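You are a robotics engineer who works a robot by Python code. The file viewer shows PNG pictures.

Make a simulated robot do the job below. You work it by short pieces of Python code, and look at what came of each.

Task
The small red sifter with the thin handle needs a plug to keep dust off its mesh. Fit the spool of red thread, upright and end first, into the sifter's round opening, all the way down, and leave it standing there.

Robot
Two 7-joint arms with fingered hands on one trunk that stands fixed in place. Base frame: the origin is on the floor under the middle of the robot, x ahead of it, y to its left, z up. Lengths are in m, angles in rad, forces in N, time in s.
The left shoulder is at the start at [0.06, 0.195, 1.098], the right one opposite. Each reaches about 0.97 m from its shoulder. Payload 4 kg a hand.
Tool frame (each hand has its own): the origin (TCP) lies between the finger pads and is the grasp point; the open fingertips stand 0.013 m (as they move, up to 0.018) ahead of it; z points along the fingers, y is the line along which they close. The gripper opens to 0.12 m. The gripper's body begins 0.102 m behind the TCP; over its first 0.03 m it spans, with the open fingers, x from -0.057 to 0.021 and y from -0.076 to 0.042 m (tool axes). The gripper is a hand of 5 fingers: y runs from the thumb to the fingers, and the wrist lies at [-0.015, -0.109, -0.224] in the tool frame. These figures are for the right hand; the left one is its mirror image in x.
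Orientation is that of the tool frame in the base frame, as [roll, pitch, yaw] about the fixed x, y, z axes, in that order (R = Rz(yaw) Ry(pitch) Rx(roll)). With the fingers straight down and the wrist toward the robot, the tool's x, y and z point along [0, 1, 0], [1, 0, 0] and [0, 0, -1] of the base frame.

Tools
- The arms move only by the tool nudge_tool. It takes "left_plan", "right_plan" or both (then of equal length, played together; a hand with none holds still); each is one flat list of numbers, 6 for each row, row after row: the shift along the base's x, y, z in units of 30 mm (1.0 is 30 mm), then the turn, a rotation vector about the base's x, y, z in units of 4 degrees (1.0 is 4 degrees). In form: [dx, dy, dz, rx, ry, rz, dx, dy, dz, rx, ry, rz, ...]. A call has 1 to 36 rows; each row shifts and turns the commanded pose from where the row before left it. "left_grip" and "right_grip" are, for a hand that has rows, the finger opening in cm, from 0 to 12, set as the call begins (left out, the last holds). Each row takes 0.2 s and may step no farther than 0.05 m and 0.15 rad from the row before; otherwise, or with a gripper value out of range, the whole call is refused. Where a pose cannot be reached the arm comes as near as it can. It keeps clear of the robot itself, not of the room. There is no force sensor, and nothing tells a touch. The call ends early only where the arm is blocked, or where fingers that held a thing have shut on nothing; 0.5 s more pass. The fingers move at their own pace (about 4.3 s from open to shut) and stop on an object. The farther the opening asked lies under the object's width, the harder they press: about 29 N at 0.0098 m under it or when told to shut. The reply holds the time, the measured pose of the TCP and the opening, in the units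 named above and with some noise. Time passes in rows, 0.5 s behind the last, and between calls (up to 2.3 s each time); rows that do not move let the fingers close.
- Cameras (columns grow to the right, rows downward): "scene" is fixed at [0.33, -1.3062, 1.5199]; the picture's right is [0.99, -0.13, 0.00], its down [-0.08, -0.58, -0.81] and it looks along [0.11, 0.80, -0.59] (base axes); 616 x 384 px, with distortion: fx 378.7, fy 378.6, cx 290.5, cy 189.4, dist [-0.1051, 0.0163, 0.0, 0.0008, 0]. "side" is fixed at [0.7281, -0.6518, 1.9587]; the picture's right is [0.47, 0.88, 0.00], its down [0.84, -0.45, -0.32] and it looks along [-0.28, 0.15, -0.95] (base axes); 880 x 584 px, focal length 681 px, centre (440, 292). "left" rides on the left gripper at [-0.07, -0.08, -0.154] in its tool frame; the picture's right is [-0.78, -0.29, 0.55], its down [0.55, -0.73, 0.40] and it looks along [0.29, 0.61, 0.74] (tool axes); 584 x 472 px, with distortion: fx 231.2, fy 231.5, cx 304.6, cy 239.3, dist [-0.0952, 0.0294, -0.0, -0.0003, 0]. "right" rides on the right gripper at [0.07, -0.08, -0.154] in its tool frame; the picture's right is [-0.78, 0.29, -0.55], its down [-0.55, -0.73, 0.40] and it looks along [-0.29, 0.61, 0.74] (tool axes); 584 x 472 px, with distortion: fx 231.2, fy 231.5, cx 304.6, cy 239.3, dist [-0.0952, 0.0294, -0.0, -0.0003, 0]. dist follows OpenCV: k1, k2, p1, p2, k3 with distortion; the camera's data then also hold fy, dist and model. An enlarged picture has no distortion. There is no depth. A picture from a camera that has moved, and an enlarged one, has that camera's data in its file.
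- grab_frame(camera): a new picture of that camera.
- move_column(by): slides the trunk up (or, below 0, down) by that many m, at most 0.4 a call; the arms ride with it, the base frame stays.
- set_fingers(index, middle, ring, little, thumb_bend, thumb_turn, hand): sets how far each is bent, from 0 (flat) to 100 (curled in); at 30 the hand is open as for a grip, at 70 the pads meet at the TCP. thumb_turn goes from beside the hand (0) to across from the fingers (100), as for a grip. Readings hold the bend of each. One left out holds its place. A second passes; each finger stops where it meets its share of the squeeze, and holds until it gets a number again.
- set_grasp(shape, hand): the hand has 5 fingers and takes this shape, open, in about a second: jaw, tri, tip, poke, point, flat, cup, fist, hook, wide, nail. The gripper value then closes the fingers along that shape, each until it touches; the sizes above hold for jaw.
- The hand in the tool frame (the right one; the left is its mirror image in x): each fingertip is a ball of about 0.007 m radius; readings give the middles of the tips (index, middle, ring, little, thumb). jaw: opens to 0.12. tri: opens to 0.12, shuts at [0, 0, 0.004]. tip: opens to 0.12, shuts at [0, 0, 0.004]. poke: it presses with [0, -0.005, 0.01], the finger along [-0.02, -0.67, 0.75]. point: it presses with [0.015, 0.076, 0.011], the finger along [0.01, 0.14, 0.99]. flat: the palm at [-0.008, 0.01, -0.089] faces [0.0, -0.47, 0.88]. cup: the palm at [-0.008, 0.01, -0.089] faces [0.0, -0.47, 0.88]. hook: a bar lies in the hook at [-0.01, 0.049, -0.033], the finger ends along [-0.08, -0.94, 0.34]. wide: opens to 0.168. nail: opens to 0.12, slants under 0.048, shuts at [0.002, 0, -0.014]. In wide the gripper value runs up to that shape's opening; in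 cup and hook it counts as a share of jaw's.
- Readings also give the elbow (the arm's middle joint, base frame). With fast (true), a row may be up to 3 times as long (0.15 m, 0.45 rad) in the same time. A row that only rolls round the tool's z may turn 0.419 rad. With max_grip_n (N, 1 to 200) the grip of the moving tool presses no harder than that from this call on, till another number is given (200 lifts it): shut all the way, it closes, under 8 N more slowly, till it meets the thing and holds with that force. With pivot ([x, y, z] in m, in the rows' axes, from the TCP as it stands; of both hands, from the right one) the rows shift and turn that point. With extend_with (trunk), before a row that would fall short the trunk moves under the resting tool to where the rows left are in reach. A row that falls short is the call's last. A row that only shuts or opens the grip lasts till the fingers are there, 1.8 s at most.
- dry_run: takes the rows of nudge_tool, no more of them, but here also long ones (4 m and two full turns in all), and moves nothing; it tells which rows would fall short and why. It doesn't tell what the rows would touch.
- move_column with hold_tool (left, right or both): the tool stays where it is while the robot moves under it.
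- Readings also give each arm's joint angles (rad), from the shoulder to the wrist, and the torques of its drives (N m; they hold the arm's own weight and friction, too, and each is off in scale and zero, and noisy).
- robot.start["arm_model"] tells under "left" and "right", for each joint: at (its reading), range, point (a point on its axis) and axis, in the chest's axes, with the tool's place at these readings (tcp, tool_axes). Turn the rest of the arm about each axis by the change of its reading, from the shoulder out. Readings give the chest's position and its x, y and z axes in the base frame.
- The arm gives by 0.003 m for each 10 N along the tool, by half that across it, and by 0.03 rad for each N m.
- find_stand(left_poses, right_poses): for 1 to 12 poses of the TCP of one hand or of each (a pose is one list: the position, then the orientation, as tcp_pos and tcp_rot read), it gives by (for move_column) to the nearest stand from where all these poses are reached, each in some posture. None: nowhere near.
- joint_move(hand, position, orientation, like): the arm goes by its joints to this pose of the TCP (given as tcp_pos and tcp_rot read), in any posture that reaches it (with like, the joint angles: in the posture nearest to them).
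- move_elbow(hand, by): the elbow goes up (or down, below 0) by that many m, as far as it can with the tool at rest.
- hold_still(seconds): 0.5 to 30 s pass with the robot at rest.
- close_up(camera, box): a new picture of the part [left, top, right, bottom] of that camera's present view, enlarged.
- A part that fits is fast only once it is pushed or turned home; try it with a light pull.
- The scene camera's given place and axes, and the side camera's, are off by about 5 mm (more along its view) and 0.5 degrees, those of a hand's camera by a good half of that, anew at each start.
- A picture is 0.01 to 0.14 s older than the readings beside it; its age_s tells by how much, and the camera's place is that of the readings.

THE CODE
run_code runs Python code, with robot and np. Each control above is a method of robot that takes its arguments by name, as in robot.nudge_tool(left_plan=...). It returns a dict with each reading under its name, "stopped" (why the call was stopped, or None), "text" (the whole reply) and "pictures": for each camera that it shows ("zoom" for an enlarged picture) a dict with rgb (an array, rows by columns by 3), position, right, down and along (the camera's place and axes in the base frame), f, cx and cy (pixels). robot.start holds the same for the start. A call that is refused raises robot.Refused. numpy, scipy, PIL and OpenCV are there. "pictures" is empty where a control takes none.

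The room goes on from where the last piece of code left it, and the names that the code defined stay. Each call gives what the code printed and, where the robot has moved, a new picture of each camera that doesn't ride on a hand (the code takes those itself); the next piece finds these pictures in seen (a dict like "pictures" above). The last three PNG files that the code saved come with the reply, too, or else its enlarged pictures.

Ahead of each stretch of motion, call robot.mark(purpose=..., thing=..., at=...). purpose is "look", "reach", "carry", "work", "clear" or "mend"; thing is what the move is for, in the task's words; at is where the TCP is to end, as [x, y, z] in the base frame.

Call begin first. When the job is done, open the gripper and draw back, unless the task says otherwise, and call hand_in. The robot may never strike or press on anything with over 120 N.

Request:
begin()

```text
The code runs in /workdir/runs/start0.
clock: 0.0
left_tcp_pos: [0.5347, -0.0376, 1.1733]
left_tcp_rot: [-3.141, -0.001, 1.572]
left_finger_gap: 0.12
left_shape: jaw
left_bend: [30.0, 30.0, 30.0, 30.0, 30.0, 97.0]
left_fingertips: [[-0.0059, 0.0666, 0.0047], [0.0112, 0.0676, 0.0045], [0.0276, 0.0681, -0.0005], [0.0428, 0.0695, -0.0181], [0.0002, -0.0679, 0.0023]]
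left_joint angles: [-0.396, 0.318, 0.26, 1.58, 2.297, -1.023, -2.257]
left_joint torques: [-5.69, -13.13, 3.16, -9.31, 0.2, 0.54, 0.09]
left_elbow: [0.1895, 0.2471, 1.426]
right_tcp_pos: [0.3202, -0.492, 1.1206]
right_tcp_rot: [-3.141, -0.001, 1.568]
right_finger_gap: 0.1196
right_shape: jaw
right_bend: [30.0, 30.0, 30.0, 30.0, 30.0, 97.0]
right_fingertips: [[0.0057, 0.067, 0.0047], [-0.0107, 0.0669, 0.0049], [-0.028, 0.0676, 0.0003], [-0.0428, 0.0689, -0.0176], [-0.0006, -0.067, 0.0016]]
right_joint angles: [0.487, -0.431, -0.136, 2.068, 0.11, 0.796, -0.799]
right_joint torques: [-1.04, -6.21, 3.98, -9.38, -0.39, -0.67, -0.01]
right_elbow: [-0.0443, -0.2604, 1.4289]
trunk travel left (down, up): [-0.52, 0.07]
chest position: [0.0019, -0.001, 1.0984]
chest axes: [[1.0, 0.0002, -0.0009], [-0.0002, 1.0, 0.0009], [0.0009, -0.0009, 1.0]]
at 0 s; pictures: scene, side
```

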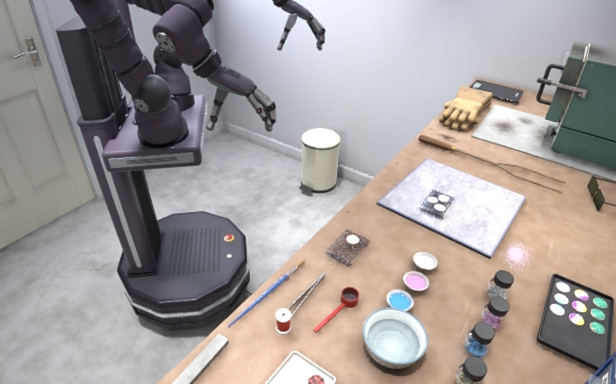

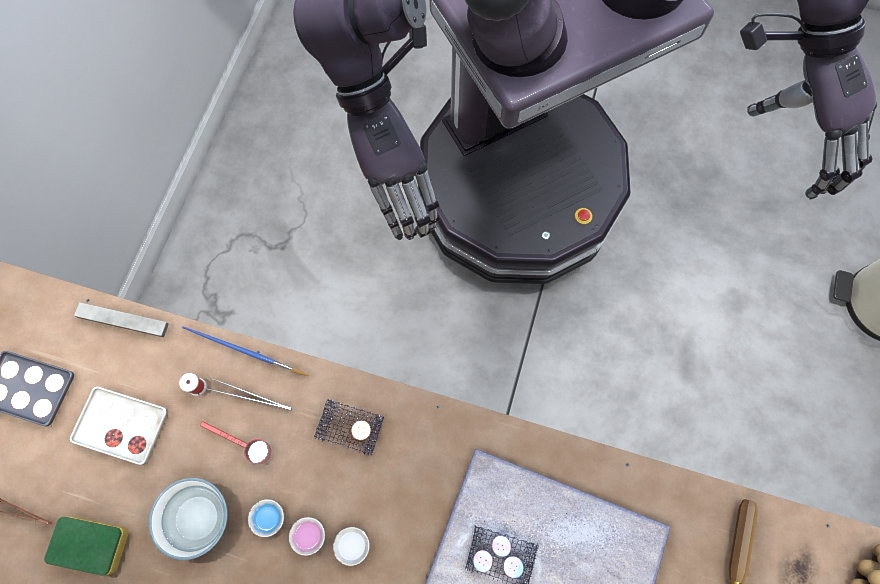

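```python
print(robot.start.keys())
from PIL import Image
import cv2
for k,p in robot.start['pictures'].items():
    print(k,{a:b for a,b in p.items() if a!='rgb'})
z1=robot.close_up(camera='side',box=[165,355,295,485])
z2=robot.close_up(camera='scene',box=[262,265,372,355])
for z in (z1,z2):
    print({a:(b if a!='rgb' else b.shape) for a,b in z['pictures']['zoom'].items()})
print(robot.start['arm_model'])
```

```text
dict_keys(['stopped', 'text', 'clock', 'left_tcp_pos', 'left_tcp_rot', 'left_finger_gap', 'left_shape', 'left_bend', 'left_fingertips', 'left_joint angles', 'left_joint torques', 'left_elbow', 'right_tcp_pos', 'right_tcp_rot', 'right_finger_gap', 'right_shape', 'right_bend', 'right_fingertips', 'right_joint angles', 'right_joint torques', 'right_elbow', 'trunk travel left (down, up)', 'chest position', 'chest axes', 'pictures', 'arm_model'])
scene {'position': array([ 0.33  , -1.3062,  1.5199]), 'right': array([ 0.9909, -0.1348,  0.    ]), 'down': array([-0.0791, -0.5811, -0.81  ]), 'along': array([ 0.1092,  0.8026, -0.5864]), 'f': 378.7, 'cx': 290.5, 'cy': 189.4, 'fy': 378.6, 'dist': array([-0.1051,  0.0163,  0.    ,  0.0008,  0.    ]), 'model': 'radial', 'age_s': 0.075}
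right {'position': array([ 0.2409, -0.4228,  1.2734]), 'right': array([ 0.2926, -0.7849,  0.5463]), 'down': array([-0.735 , -0.5501, -0.3966]), 'along': array([ 0.6117, -0.2854, -0.7378]), 'f': 231.2, 'cx': 304.6, 'cy': 239.3, 'fy': 231.5, 'dist': array([-0.0952,  0.0294, -0.    , -0.0003,  0.    ]), 'model': 'radial', 'age_s': 0.091}
left {'position': array([ 0.455 , -0.1082,  1.3278]), 'right': array([-0.2911, -0.7854, -0.5462]), 'down': array([-0.7356,  0.5489, -0.3972]), 'along': array([ 0.6116,  0.2861, -0.7376]), 'f': 231.2, 'cx': 304.6, 'cy': 239.3, 'fy': 231.5, 'dist': array([-0.0952,  0.0294, -0.    , -0.0003,  0.    ]), 'model': 'radial', 'age_s': 0.084}
side {'position': array([ 0.7281, -0.6518,  1.9587]), 'right': array([0.4702, 0.8826, 0.    ]), 'down': array([ 0.8371, -0.446 , -0.3167]), 'along': array([-0.2795,  0.1489, -0.9485]), 'f': 681.2, 'cx': 440.0, 'cy': 292.0, 'age_s': 0.074}
{'position': array([ 0.7281, -0.6518,  1.9587]), 'right': array([0.4702, 0.8826, 0.    ]), 'down': array([ 0.8371, -0.446 , -0.3167]), 'along': array([-0.2795,  0.1489, -0.9485]), 'f': 3060.0, 'cx': 1383.4, 'cy': -283.0, 'age_s': 0.074, 'rgb': (584, 880, 3)}
{'position': array([ 0.33  , -1.3062,  1.5199]), 'right': array([ 0.9909, -0.1348,  0.    ]), 'down': array([-0.0791, -0.5811, -0.81  ]), 'along': array([ 0.1092,  0.8026, -0.5864]), 'f': 1552.9, 'cx': 196.6, 'cy': -311.8, 'age_s': 0.075, 'rgb': (385, 616, 3)}
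{'left': {'at': [-0.39549, 0.31765, 0.25988, 1.58022, 2.29703, -1.02294, -2.25619], 'range': [[-2.25147, 2.25147], [-1.46608, 2.05949], [-2.56563, 2.56563], [0.03491, 2.56563], [-2.86234, 2.86234], [-2.00713, 2.00713], [-3.00197, 3.00197]], 'point': [[0.0592, 0.1385, -0.1559], [0.059, 0.1956, 0.0002], [0.0894, 0.2181, 0.0989], [0.1885, 0.246, 0.3261], [0.284, 0.179, 0.3512], [0.4233, -0.021, 0.2997], [0.4655, -0.021, 0.2438]], 'axis': [[-0.0008, 0.3437, 0.9391], [0.3855, 0.8666, -0.3168], [-0.2875, -0.2135, -0.9337], [0.5978, 0.7216, -0.3491], [-0.7456, 0.6605, 0.0886], [-0.6172, -0.6342, -0.4657], [-0.603, 0.0009, 0.7978]], 'slides': [False, False, False, False, False, False, False], 'tcp': [0.5322, -0.0363, 0.0762], 'tool_axes': [[-0.0008, 1.0, -0.0017], [1.0, 0.0008, 0.0014], [0.0014, -0.0017, -1.0]]}, 'right': {'at': [0.48695, -0.43162, -0.13683, 2.06734, 0.10996, 0.79535, -0.79919], 'range': [[-2.25147, 2.25147], [-1.46608, 2.05949], [-2.56563, 2.56563], [0.03491, 2.56563], [-2.86234, 2.86234], [-2.00713, 2.00713], [-3.00197, 3.00197]], 'point': [[0.0592, -0.1368, -0.1557], [0.059, -0.1937, 0.0005], [0.0199, -0.2071, 0.0978], [-0.0439, -0.2629, 0.3324], [0.0496, -0.3367, 0.3373], [0.2096, -0.505, 0.2472], [0.2518, -0.5051, 0.1913]], 'axis': [[0.0008, 0.3421, -0.9397], [0.4677, 0.8304, 0.3027], [-0.3705, -0.1268, 0.9201], [0.5728, 0.7486, 0.3338], [0.8194, -0.5117, -0.2584], [0.5718, 0.6978, 0.4313], [0.6025, -0.0004, -0.7981]], 'slides': [False, False, False, False, False, False, False], 'tcp': [0.3184, -0.4902, 0.0236], 'tool_axes': [[-0.0004, 1.0, -0.0008], [1.0, 0.0004, 0.0008], [0.0008, -0.0008, -1.0]]}}
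at 0 s; pictures: 002_zoom.png, 003_zoom.png
```

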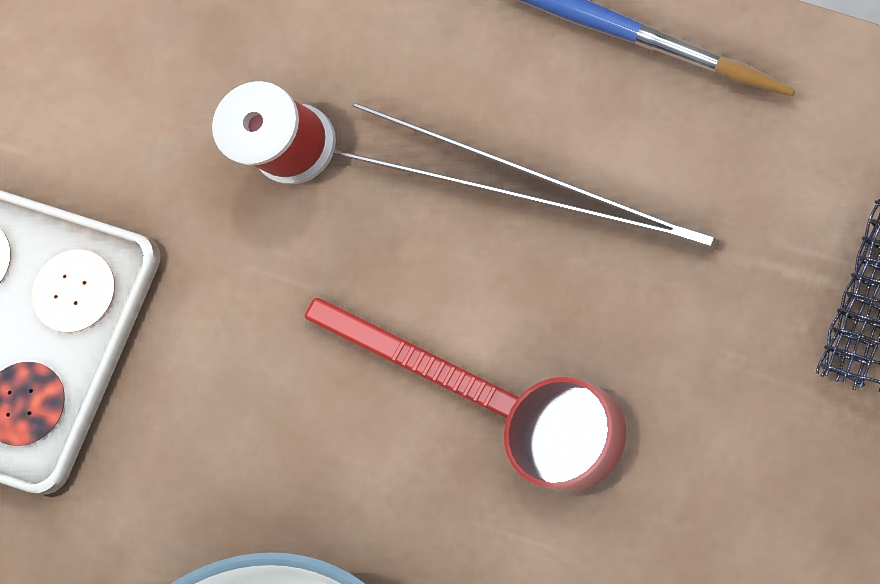

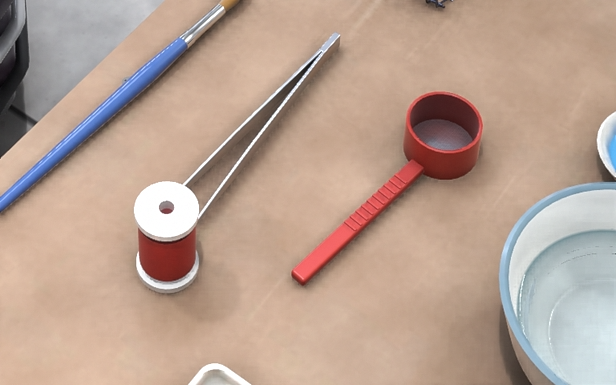

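```python
Z={}
Z['side_sp']=robot.close_up(camera='side',box=[170,360,236,404])['pictures']['zoom']
Z['side_si']=robot.close_up(camera='side',box=[222,430,288,474])['pictures']['zoom']
Z['sc_sp']=robot.close_up(camera='scene',box=[255,300,319,340])['pictures']['zoom']
Z['sc_si']=robot.close_up(camera='scene',box=[314,278,378,318])['pictures']['zoom']
for k,p in Z.items():
    print(k,{a:(b if a!='rgb' else b.shape) for a,b in p.items()})
    Image.fromarray(p['rgb']).save(k+'.png')
import os;print(os.listdir('.'))
```

```text
side_sp {'position': array([ 0.7281, -0.6518,  1.9587]), 'right': array([0.4702, 0.8826, 0.    ]), 'down': array([ 0.8371, -0.446 , -0.3167]), 'along': array([-0.2795,  0.1489, -0.9485]), 'f': 9040.8, 'cx': 3585.6, 'cy': -902.5, 'age_s': 0.074, 'rgb': (584, 880, 3)}
side_si {'position': array([ 0.7281, -0.6518,  1.9587]), 'right': array([0.4702, 0.8826, 0.    ]), 'down': array([ 0.8371, -0.446 , -0.3167]), 'along': array([-0.2795,  0.1489, -0.9485]), 'f': 9040.8, 'cx': 2895.5, 'cy': -1831.6, 'age_s': 0.074, 'rgb': (584, 880, 3)}
sc_sp {'position': array([ 0.33  , -1.3062,  1.5199]), 'right': array([ 0.9909, -0.1348,  0.    ]), 'down': array([-0.0791, -0.5811, -0.81  ]), 'along': array([ 0.1092,  0.8026, -0.5864]), 'f': 3499.3, 'cx': 341.7, 'cy': -1032.1, 'age_s': 0.075, 'rgb': (385, 616, 3)}
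sc_si {'position': array([ 0.33  , -1.3062,  1.5199]), 'right': array([ 0.9909, -0.1348,  0.    ]), 'down': array([-0.0791, -0.5811, -0.81  ]), 'along': array([ 0.1092,  0.8026, -0.5864]), 'f': 3491.4, 'cx': -211.3, 'cy': -821.8, 'age_s': 0.075, 'rgb': (385, 616, 3)}
['now.json', 'sc_sp.png', '.link', 'side_sp.png', '.new', '.mark', 'sc_si.png', 'side_si.png', '.shown', 'printed.txt', 'pics']
at 0 s; pictures: side_si.png, sc_sp.png, sc_si.png
```

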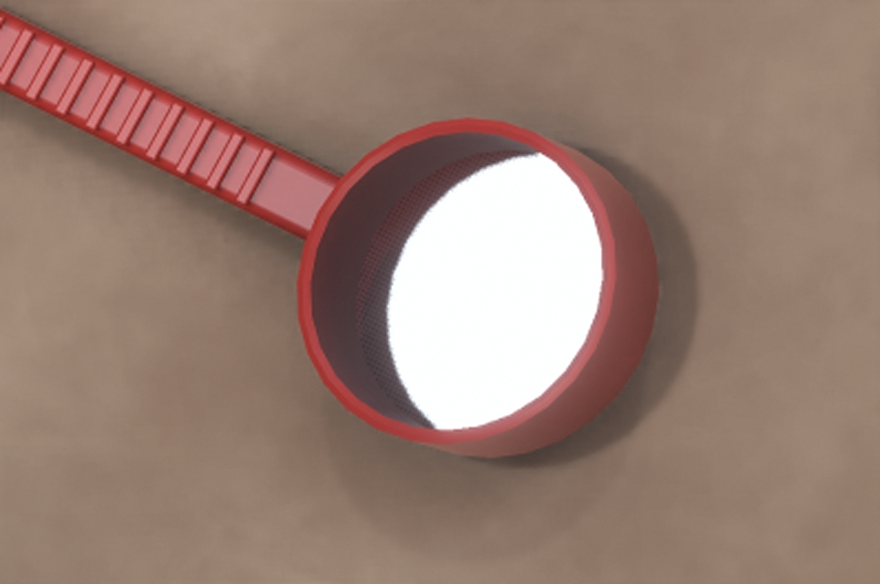

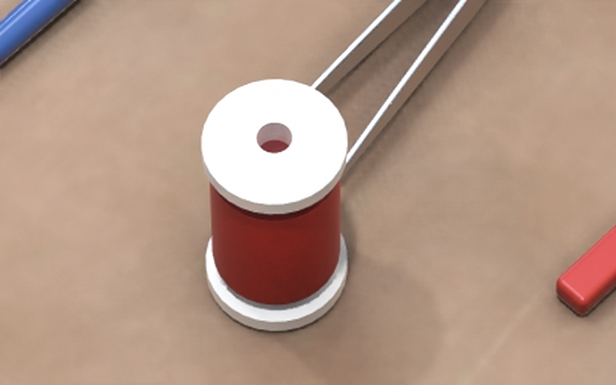

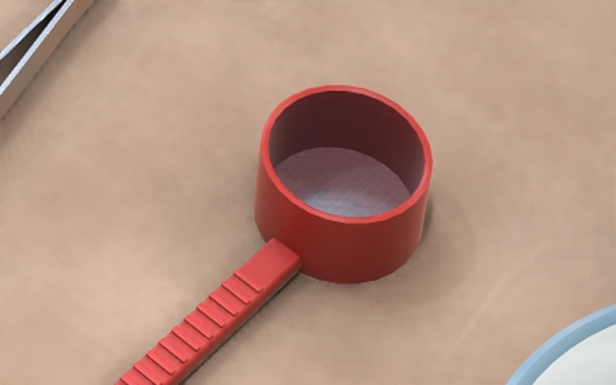

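View /workdir/runs/start0/side_sp.png

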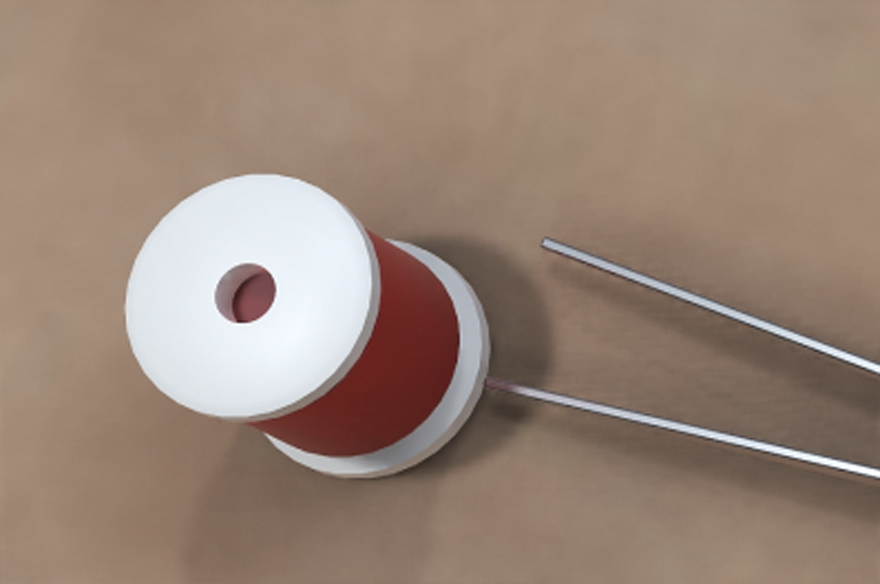

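```python
def ray(p,u,v):
    x=(u-p['cx'])/p['f']; y=(v-p['cy'])/p.get('fy',p['f'])
    if 'dist' in p and p['dist'] is not None:
        K=np.array([[p['f'],0,p['cx']],[0,p.get('fy',p['f']),p['cy']],[0,0,1]])
        x,y=cv2.undistortPoints(np.array([[[u,v]]],float),K,np.array(p['dist'],float))[0,0]
    d=p['along']+x*p['right']+y*p['down']
    return np.array(p['position']),d/np.linalg.norm(d)
def tri(rs):
    A=np.zeros((3,3));b=np.zeros(3)
    for o,d in rs:
        M=np.eye(3)-np.outer(d,d);A+=M;b+=M@o
    x=np.linalg.solve(A,b)
    return x,[np.linalg.norm(np.cross(x-o,d)) for o,d in rs]
def onz(p,u,v,z):
    o,d=ray(p,u,v);return o+d*(z-o[2])/d[2]
def proj(p,X):
    X=np.atleast_2d(X)-p['position']
    z=X@p['along'];x=X@p['right']/z;y=X@p['down']/z
    if 'dist' in p and p['dist'] is not None:
        k1,k2,p1,p2,k3=p['dist'];r=x*x+y*y;s=1+k1*r+k2*r*r+k3*r**3
        x,y=x*s+2*p1*x*y+p2*(r+2*x*x),y*s+p1*(r+2*y*y)+2*p2*x*y
    return np.c_[p['cx']+p['f']*x,p['cy']+p.get('fy',p['f'])*y]
z1p=z1['pictures']['zoom'];z2p=z2['pictures']['zoom']
print('spool top',tri([ray(z1p,254,122),ray(Z['sc_sp'],274,138)]))
print('sifter top',tri([ray(Z['side_si'],457.5,281),ray(Z['sc_si'],346.5,154)]))
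print('handle end',tri([ray(z1p,311,308),ray(z2p,297,275)]))
print('tweez end',tri([ray(z1p,713,241),ray(z2p,336,34)]))
Image.fromarray(robot.start['pictures']['right']['rgb']).resize((1168,944)).save('r.png')
```

```text
spool top (array([ 0.37446666, -0.89385174,  0.93999388]), [np.float64(0.0016598953319380025), np.float64(0.001659895331938024)])
sifter top (array([ 0.51269672, -0.84821972,  0.91752284]), [np.float64(0.0009665686538836721), np.float64(0.0009665686538837845)])
handle end (array([ 0.4307257 , -0.90925194,  0.90168808]), [np.float64(0.001632644965114119), np.float64(0.0016326449651139785)])
tweez end (array([ 0.47572333, -0.77801701,  0.90632129]), [np.float64(0.0014752611740586285), np.float64(0.0014752611740585899)])
at 0 s; pictures: r.png
```

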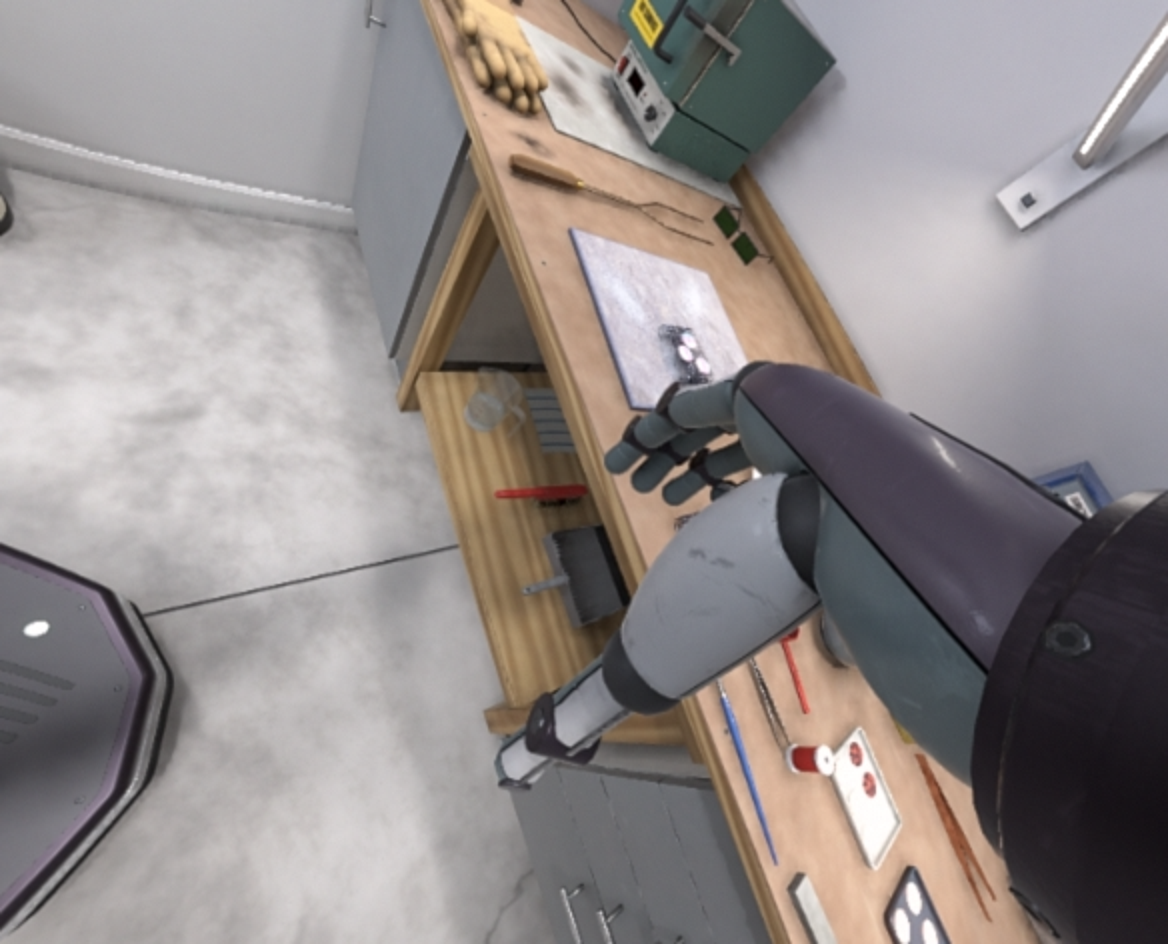

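```python
from scipy.optimize import least_squares
from scipy.spatial.transform import Rotation as Rot
from scipy.ndimage import map_coordinates, gaussian_filter
def circ(c,r,n=90,ax=None):
    t=np.linspace(0,2*np.pi,n,endpoint=False)
    e1,e2=np.array([1.,0,0]),np.array([0,1.,0])
    if ax is not None:
        ax=np.array(ax)/np.linalg.norm(ax);e2=np.cross(ax,e1);e2/=np.linalg.norm(e2);e1=np.cross(e2,ax)
    return np.array(c)+r*(np.outer(np.cos(t),e1)+np.outer(np.sin(t),e2))
def fitc(p,pts,z):
    P=np.array([onz(p,u,v,z)[:2] for u,v in pts])
    s=least_squares(lambda a:np.linalg.norm(P-a[:2],axis=1)-a[2],[*P.mean(0),0.015])
    return s.x.round(4),np.abs(s.fun).max().round(5)
print('spool top side',fitc(Z['side_sp'],[(125,308),(262,174),(371,283),(235,417),(165,211),(335,372)],0.94))
print('spool top scene',fitc(Z['sc_sp'],[(202,143),(274,79),(347,143),(275,205)],0.94))
print('sifter out side',fitc(Z['side_si'],[(298,295),(470,118),(616,268),(443,445)],0.9175))
print('sifter in side',fitc(Z['side_si'],[(313,293),(470,133),(603,268),(443,430)],0.9175))
print('sifter out scene',fitc(Z['sc_si'],[(261,150),(340,85),(433,162),(352,224)],0.9175))
print('sifter in scene',fitc(Z['sc_si'],[(269,150),(340,91),(425,161),(352,217)],0.9175))
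for z in (0.892,0.895,0.898,0.901):
    print(z,'sp bot sc',fitc(Z['sc_sp'],[(207,273),(230,314),(276,331),(322,315),(347,272)],z),'side',fitc(Z['side_sp'],[(490,345),(360,478),(450,438),(300,463),(460,272)],z))
    print(z,'si bot sc',fitc(Z['sc_si'],[(255,215),(345,283),(400,265),(421,232),(305,275)],z),'side',fitc(Z['side_si'],[(659,290),(495,457),(610,407),(630,205)],z))
def overlay(p,cs,name,scale=1):
    im=cv2.resize(p['rgb'],None,fx=scale,fy=scale,interpolation=cv2.INTER_CUBIC).copy()
    for X,col in cs:
        for u,v in proj(p,X):
            cv2.circle(im,(int(round((u+.5)*scale-.5)),int(round((v+.5)*scale-.5))),1,col,-1)
    Image.fromarray(im).save(name);return im
Z['r0']=robot.close_up(camera='right',box=[360,305,460,405])['pictures']['zoom']
overlay(Z['r0'],[(circ([0.3745,-0.8939,0.94],0.0148),(0,255,0)),(circ([0.3745,-0.8939,0.896],0.0148),(0,255,0))],'r0.png')
for yaw in (30,45,55,60):
    o=[np.pi,0,np.radians(yaw)]
    print(yaw,robot.find_stand(right_poses=[[0.3745,-0.894,0.935]+o,[0.3745,-0.894,1.0]+o,[0.513,-0.848,0.935]+o,[0.513,-0.848,0.99]+o])['text'])
```

```text
spool top side (array([ 0.376 , -0.8946,  0.014 ]), np.float64(0.00025))
spool top scene (array([ 0.373 , -0.8936,  0.0141]), np.float64(9e-05))
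sifter out side (array([ 0.5135, -0.8487,  0.0179]), np.float64(8e-05))
sifter in side (array([ 0.5136, -0.8486,  0.0163]), np.float64(4e-05))
sifter out scene (array([ 0.512 , -0.8475,  0.0182]), np.float64(3e-05))
sifter in scene (array([ 0.512 , -0.8474,  0.0165]), np.float64(2e-05))
0.892 sp bot sc (array([ 0.3736, -0.8891,  0.0142]), np.float64(0.00014)) side (array([ 0.3736, -0.896 ,  0.0142]), np.float64(2e-05))
0.892 si bot sc (array([ 0.5134, -0.8435,  0.018 ]), np.float64(0.00022)) side (array([ 0.5134, -0.8493,  0.0172]), np.float64(6e-05))
0.895 sp bot sc (array([ 0.3734, -0.8911,  0.0141]), np.float64(0.00014)) side (array([ 0.3746, -0.8953,  0.0141]), np.float64(2e-05))
0.895 si bot sc (array([ 0.5125, -0.8457,  0.0179]), np.float64(0.00022)) side (array([ 0.514 , -0.8487,  0.0172]), np.float64(6e-05))
0.898 sp bot sc (array([ 0.3732, -0.8931,  0.014 ]), np.float64(0.00014)) side (array([ 0.3756, -0.8946,  0.0141]), np.float64(2e-05))
0.898 si bot sc (array([ 0.5116, -0.8479,  0.0179]), np.float64(0.00021)) side (array([ 0.5146, -0.8481,  0.0171]), np.float64(6e-05))
0.901 sp bot sc (array([ 0.3729, -0.8951,  0.014 ]), np.float64(0.00014)) side (array([ 0.3765, -0.894 ,  0.0141]), np.float64(2e-05))
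0.901 si bot sc (array([ 0.5108, -0.8501,  0.0178]), np.float64(0.00021)) side (array([ 0.5152, -0.8476,  0.0171]), np.float64(6e-05))
30 by: None
45 by: None
55 by: None
60 by: None
at 0 s; pictures: scene, side, r0.png
```

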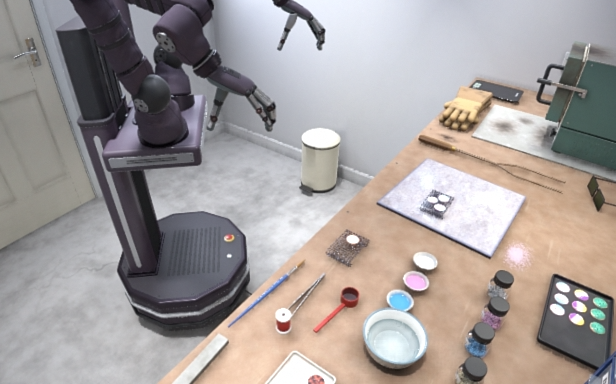

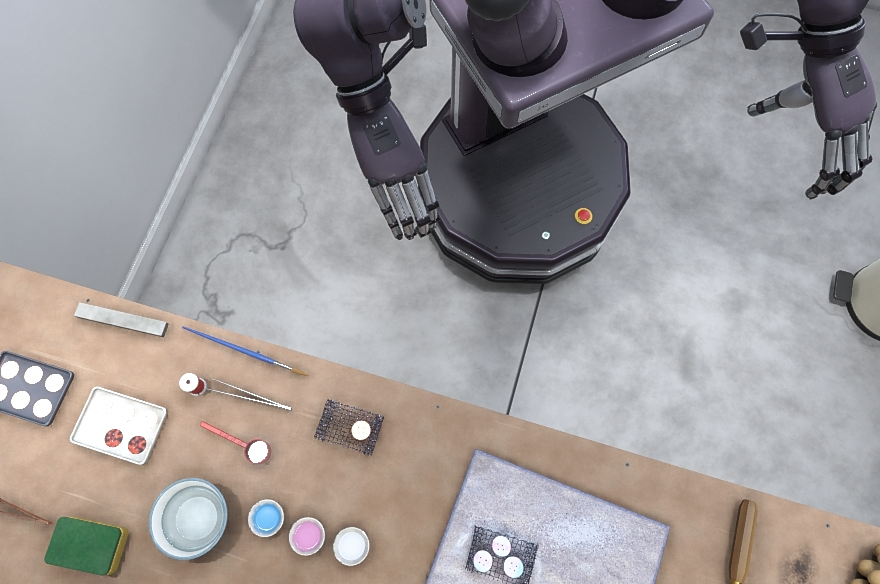

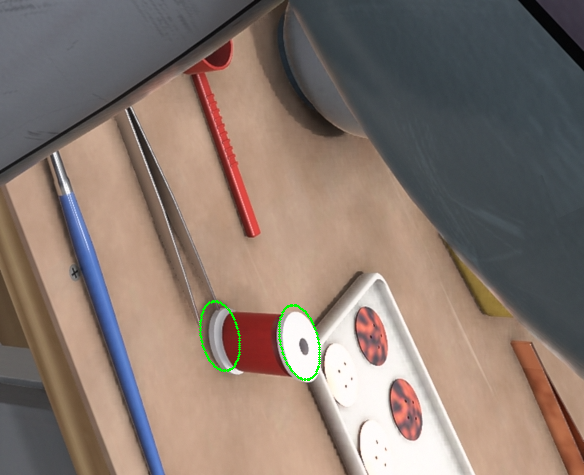

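```python
def Rt(yaw,tx=0,ty=0):
    # yaw deg; tx: fingers lean outward (toward +y of the tool); ty: lean about tool y
    return Rot.from_euler('xyz',[np.pi,0,np.radians(yaw)])*Rot.from_euler('x',-np.radians(tx))*Rot.from_euler('y',np.radians(ty))
print(Rt(35,10).as_matrix().round(3))
for nm,P in (('sp',[0.3745,-0.894,0.935]),('si',[0.513,-0.848,0.935]),('siup',[0.513,-0.848,0.975])):
  for tx in (0,5,10,15):
    print(nm,tx,[(yaw,robot.find_stand(right_poses=[P+list(Rt(yaw,tx).as_euler('xyz'))])['by']) for yaw in (15,30,45,60)])
```

```text
[[ 0.819  0.565  0.1  ]
 [ 0.574 -0.807 -0.142]
 [-0.     0.174 -0.985]]
sp 0 [(15, 0.0), (30, 0.0), (45, 0.0), (60, None)]
sp 5 [(15, 0.0), (30, 0.0), (45, 0.0), (60, 0.0)]
sp 10 [(15, 0.0), (30, 0.0), (45, 0.0), (60, 0.0)]
sp 15 [(15, 0.0), (30, 0.0), (45, 0.0), (60, 0.0)]
si 0 [(15, None), (30, None), (45, None), (60, None)]
si 5 [(15, 0.0), (30, 0.0), (45, 0.0), (60, None)]
si 10 [(15, 0.0), (30, 0.0), (45, 0.0), (60, 0.0)]
si 15 [(15, 0.0), (30, 0.0), (45, 0.0), (60, 0.0)]
siup 0 [(15, None), (30, None), (45, None), (60, None)]
siup 5 [(15, 0.0), (30, 0.0), (45, 0.0), (60, None)]
siup 10 [(15, 0.0), (30, 0.0), (45, 0.0), (60, 0.0)]
siup 15 [(15, 0.0), (30, 0.0), (45, 0.0), (60, 0.0)]
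at 0 s; pictures: scene, side
```

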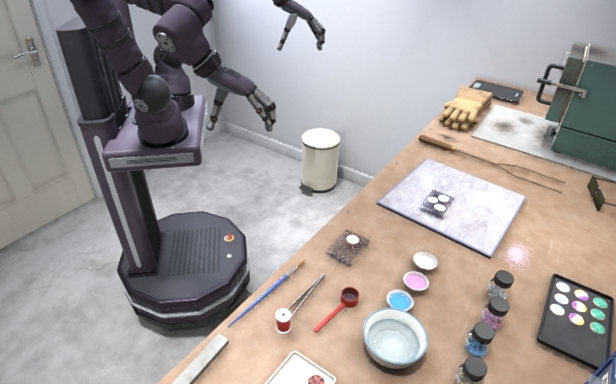

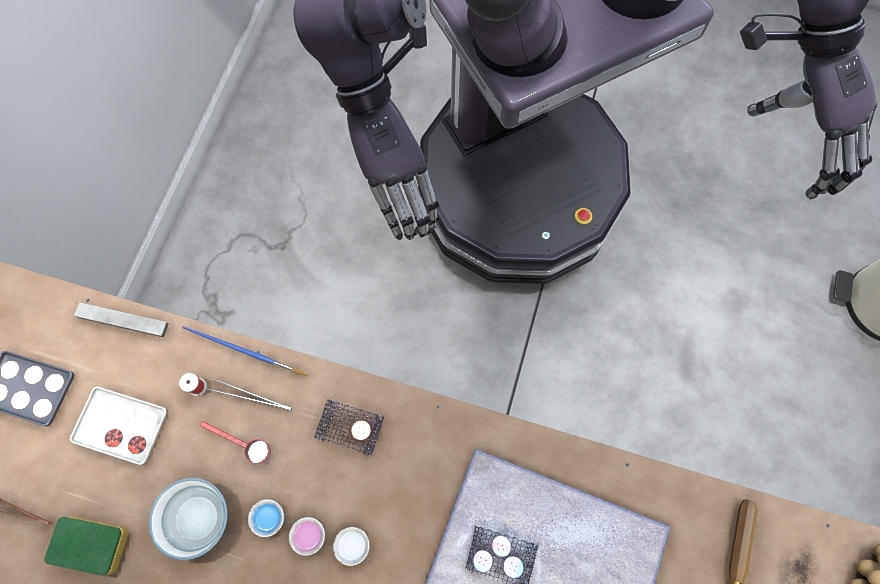

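```python
def rows(p0,R0,p1,R1,n,via=None,ease=True):
    p0=np.array(p0,float);p1=np.array(p1,float)
    t=np.linspace(0,1,n+1); s=t*t*(3-2*t) if ease else t
    if via is None: P=p0+np.outer(s,p1-p0)
    else:
        C=[p0]+[np.array(v,float) for v in via]+[p1]
        from math import comb
        m=len(C)-1
        P=sum(np.outer(comb(m,i)*s**i*(1-s)**(m-i),C[i]) for i in range(m+1))
    rv=(R1*R0.inv()).as_rotvec()
    out=np.c_[np.diff(P,axis=0)/0.03,np.outer(np.diff(s),rv)/np.radians(4)]
    return [float(x) for x in out.ravel()]
p0=np.array(robot.start['right_tcp_pos']);R0=Rot.from_euler('xyz',robot.start['right_tcp_rot'])
for yaw,tx in ((45,7),(50,8),(40,6),(55,8)):
    RG=Rt(yaw,tx)
    pl=rows(p0,R0,[0.3745,-0.894,0.985],RG,12,via=[[0.3745,-0.87,1.10]])+rows([0,0,.985],RG,[0,0,.935],RG,2)+rows([0,0,.935],RG,[0,0,.985],RG,2)+rows([0.3745,-0.894,0.985],RG,[0.518,-0.853,0.985],RG,4)+rows([0,0,.985],RG,[0,0,.935],RG,2)
    print(yaw,tx,robot.dry_run(right_plan=pl)['text'])
```

```text
45 7 every row is in reach
right fingertips at the last pose, as now bent (base frame): [[0.569, -0.895, 0.939], [0.557, -0.907, 0.939], [0.545, -0.919, 0.944], [0.534, -0.929, 0.962], [0.47, -0.805, 0.925]]
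50 8 every row is in reach
right fingertips at the last pose, as now bent (base frame): [[0.572, -0.89, 0.94], [0.562, -0.903, 0.94], [0.551, -0.917, 0.945], [0.54, -0.927, 0.963], [0.466, -0.81, 0.924]]
40 6 every row is in reach
right fingertips at the last pose, as now bent (base frame): [[0.565, -0.899, 0.938], [0.552, -0.91, 0.938], [0.539, -0.922, 0.943], [0.527, -0.931, 0.961], [0.474, -0.801, 0.926]]
55 8 every row is in reach
right fingertips at the last pose, as now bent (base frame): [[0.576, -0.885, 0.94], [0.566, -0.899, 0.94], [0.556, -0.913, 0.945], [0.547, -0.925, 0.963], [0.463, -0.814, 0.924]]
at 0 s; pictures: scene, side
```

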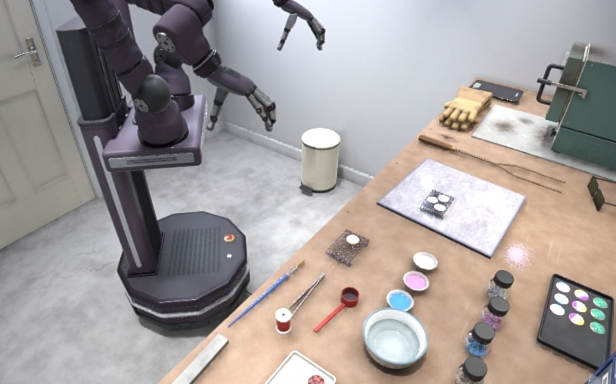

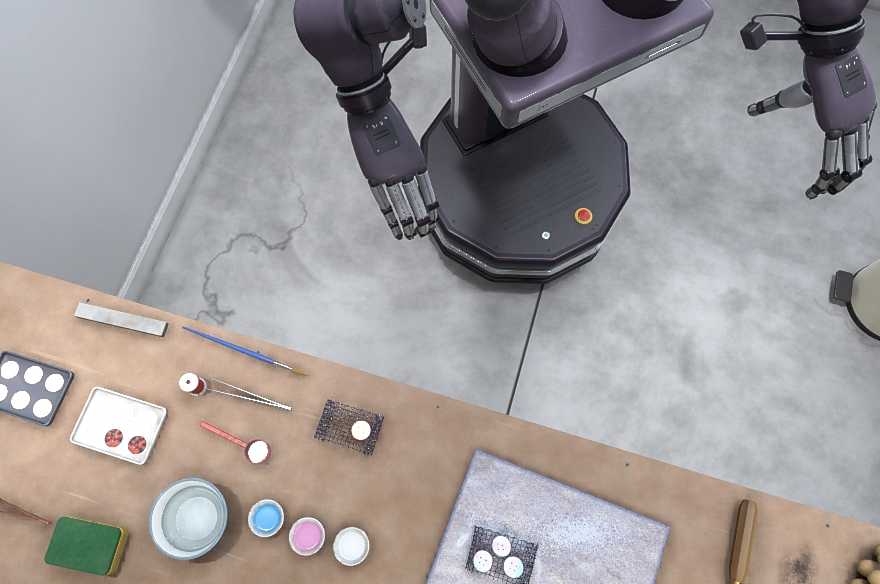

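```python
S=robot.start['pictures']
print('bowl',tri([ray(S['side'],188,518),ray(S['scene'],395,335)]))
print(fitc(S['side'],[(149,519),(188,478),(228,517),(188,559)],0.95))
print('blue dish',tri([ray(S['side'],266,518),ray(S['scene'],400,299)]))
RG=Rt(45,7)
robot.mark(purpose='reach',thing='spool of red thread',at=[0.376,-0.893,0.938])
r=robot.set_grasp(shape='tri',hand='right')
print(r['text'])
cmdp=np.array([0.376,-0.893,0.985]);cmdR=RG
r=robot.nudge_tool(right_plan=rows(p0,R0,cmdp,RG,16,via=[[0.372,-0.86,1.09]]),right_grip=5.0)
print(r['text'])
h=robot.grab_frame(camera='right')['pictures']['right']
overlay(h,[(circ([0.3745,-0.8939,0.94],0.014,24),(0,255,0)),(circ([0.5127,-0.8482,0.9175],0.018,24),(0,255,0))],'h.png',2);
```

```text
bowl (array([ 0.55831833, -0.96529095,  0.94333821]), [np.float64(0.0005130954444648086), np.float64(0.0005130954444650324)])
(array([ 0.5599, -0.9627,  0.0549]), np.float64(0.0005))
blue dish (array([ 0.60680862, -0.87353836,  0.91615177]), [np.float64(0.0008061625483469662), np.float64(0.0008061625483467099)])
clock: 0.9
left_tcp_pos: [0.5348, -0.0376, 1.1735]
left_tcp_rot: [-3.139, -0.003, 1.571]
left_finger_gap: 0.12
left_shape: jaw
left_bend: [30.0, 30.0, 30.0, 30.0, 30.0, 97.0]
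left_fingertips: [[-0.0059, 0.0666, 0.0047], [0.0112, 0.0676, 0.0045], [0.0276, 0.0681, -0.0005], [0.0428, 0.0695, -0.0181], [0.0002, -0.0679, 0.0023]]
left_joint angles: [-0.396, 0.319, 0.26, 1.578, 2.297, -1.025, -2.258]
left_joint torques: [-6.02, -13.65, 3.21, -8.88, 0.26, 0.53, 0.12]
left_elbow: [0.1895, 0.2471, 1.426]
right_tcp_pos: [0.3201, -0.4919, 1.1206]
right_tcp_rot: [-3.141, -0.001, 1.568]
right_finger_gap: 0.12
right_shape: tri
right_bend: [30.0, 30.0, 92.0, 92.0, 30.0, 97.0]
right_fingertips: [[0.0089, 0.0663, 0.0057], [-0.0092, 0.0667, 0.005], [-0.0241, -0.0111, -0.0593], [-0.0381, -0.0108, -0.0668], [0.0003, -0.0668, 0.001]]
right_joint angles: [0.487, -0.431, -0.136, 2.066, 0.11, 0.796, -0.798]
right_joint torques: [-0.95, -6.41, 4.04, -9.26, -0.44, -0.66, -0.01]
right_elbow: [-0.0443, -0.2604, 1.4289]
trunk travel left (down, up): [-0.52, 0.07]
chest position: [0.0018, -0.001, 1.0984]
chest axes: [[1.0, 0.0, -0.0008], [0.0, 1.0, 0.0009], [0.0008, -0.0009, 1.0]]
clock: 5.4
left_tcp_pos: [0.535, -0.0376, 1.1735]
left_tcp_rot: [-3.139, -0.003, 1.572]
left_finger_gap: 0.12
left_shape: jaw
left_bend: [30.0, 30.0, 30.0, 30.0, 30.0, 97.0]
left_fingertips: [[-0.0059, 0.0666, 0.0047], [0.0112, 0.0676, 0.0045], [0.0276, 0.0681, -0.0005], [0.0428, 0.0695, -0.0181], [0.0002, -0.0679, 0.0023]]
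left_joint angles: [-0.394, 0.314, 0.26, 1.581, 2.299, -1.023, -2.258]
left_joint torques: [-5.55, -13.57, 2.94, -9.25, 0.15, 0.54, 0.12]
left_elbow: [0.1905, 0.2449, 1.4265]
right_tcp_pos: [0.3756, -0.8931, 0.9861]
right_tcp_rot: [3.022, 0.003, 0.789]
right_finger_gap: 0.049
right_shape: tri
right_bend: [53.0, 54.0, 95.0, 96.0, 54.0, 100.0]
right_fingertips: [[0.0096, 0.0325, 0.0048], [-0.0093, 0.0322, 0.0042], [-0.0244, -0.01, -0.0656], [-0.0372, -0.0112, -0.0721], [0.0002, -0.0339, 0.0043]]
right_joint angles: [0.827, 0.663, -0.581, 0.888, 0.763, 0.696, -0.775]
right_joint torques: [-4.75, -25.52, -2.19, -9.37, -0.47, -0.75, -0.02]
right_elbow: [0.2057, -0.4639, 1.2749]
right joints allow a turn about the tool's z of: [1.571, -0.524]
trunk travel left (down, up): [-0.52, 0.07]
chest position: [0.0023, -0.0018, 1.098]
chest axes: [[1.0, 0.0, -0.0014], [0.0, 1.0, 0.0018], [0.0014, -0.0018, 1.0]]
at 5 s; pictures: scene, side, h.png
```

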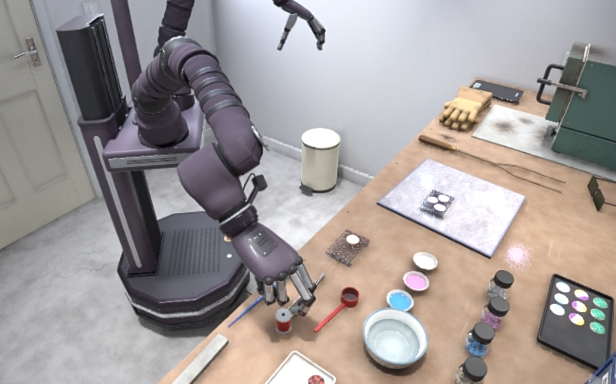

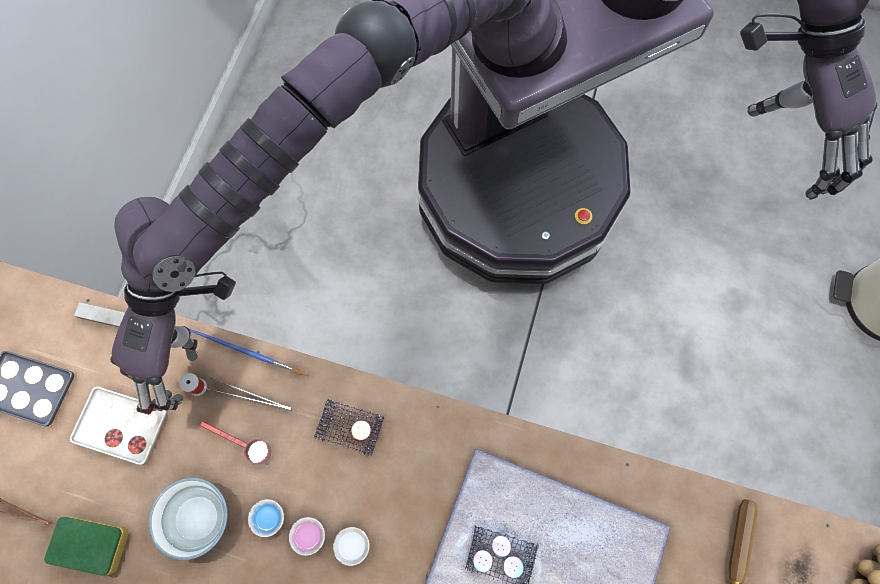

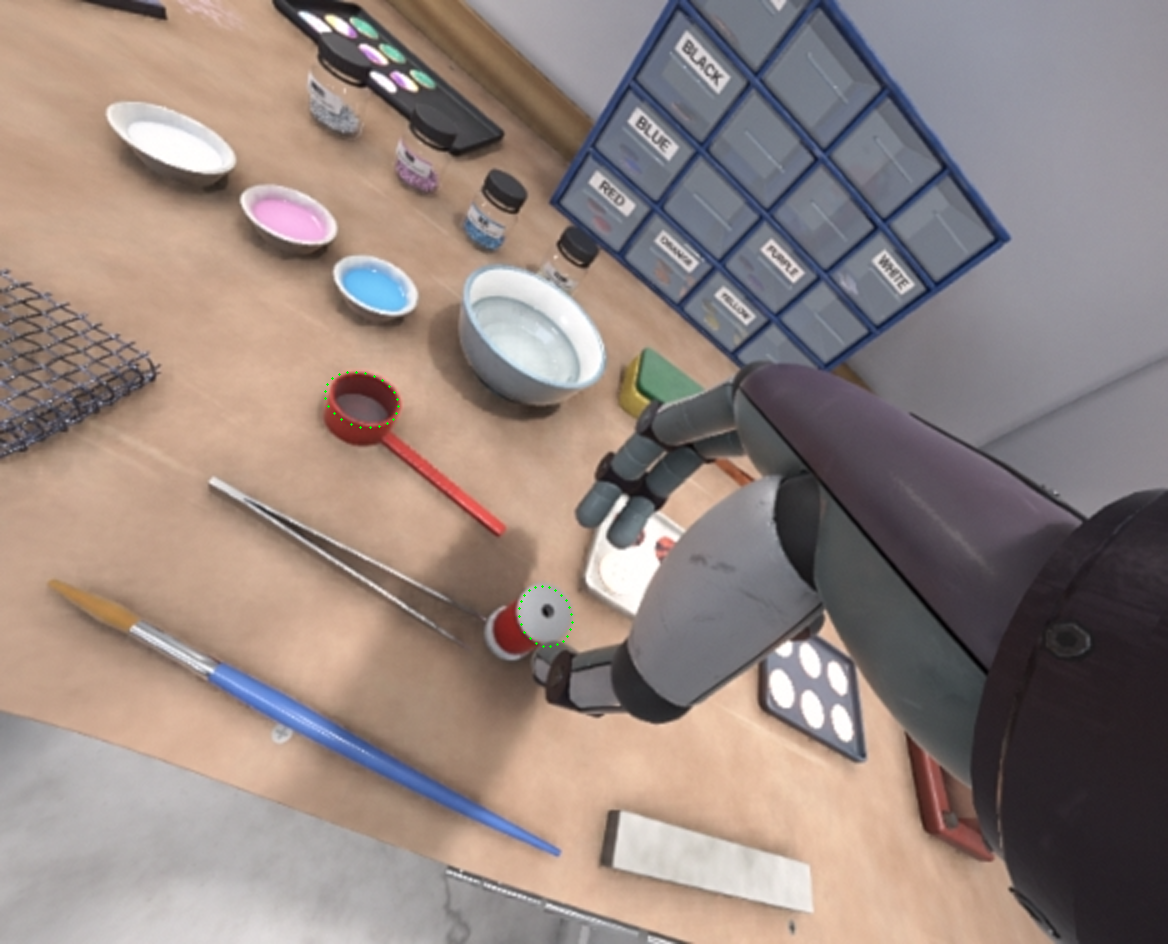

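```python
def tips(r):
    R=Rot.from_euler('xyz',r['right_tcp_rot'])
    return np.array(r['right_tcp_pos'])+R.apply(np.array(r['right_fingertips']))
def ball(p,c,rad=0.007,n=30):
    return circ(c,rad,n,ax=np.array(c)-p['position'])
def zoom(cam,X,w):
    p=robot.grab_frame(camera=cam)['pictures'][cam]
    u,v=proj(p,X)[0];H,W=p['rgb'].shape[:2];hh=w*H/W
    return robot.close_up(camera=cam,box=[int(u-w/2),int(v-hh/2),int(u+w/2),int(v+hh/2)])['pictures']['zoom']
T=tips(r);print(T)
A={}
for cam,w in (('right',120),('side',130),('scene',90)):
    p=A[cam]=zoom(cam,[0.3745,-0.894,0.955],w)
    overlay(p,[(ball(p,T[i]),(255,255,0)) for i in (0,1,4)]+[(circ([0.3745,-0.8939,0.94],0.014,36),(0,255,0))],'a_'+cam+'.png',2 if cam!='side' else 1.4)
rA=r
```

```text
[[ 0.40566708 -0.90942727  0.98518299]
 [ 0.39209006 -0.92257809  0.98579961]
 [ 0.34594414 -0.89776974  1.05011127]
 [ 0.33554338 -0.90545397  1.05646005]
 [ 0.35220213 -0.8696234   0.97778562]]
at 5 s; pictures: a_right.png, a_side.png, a_scene.png
```

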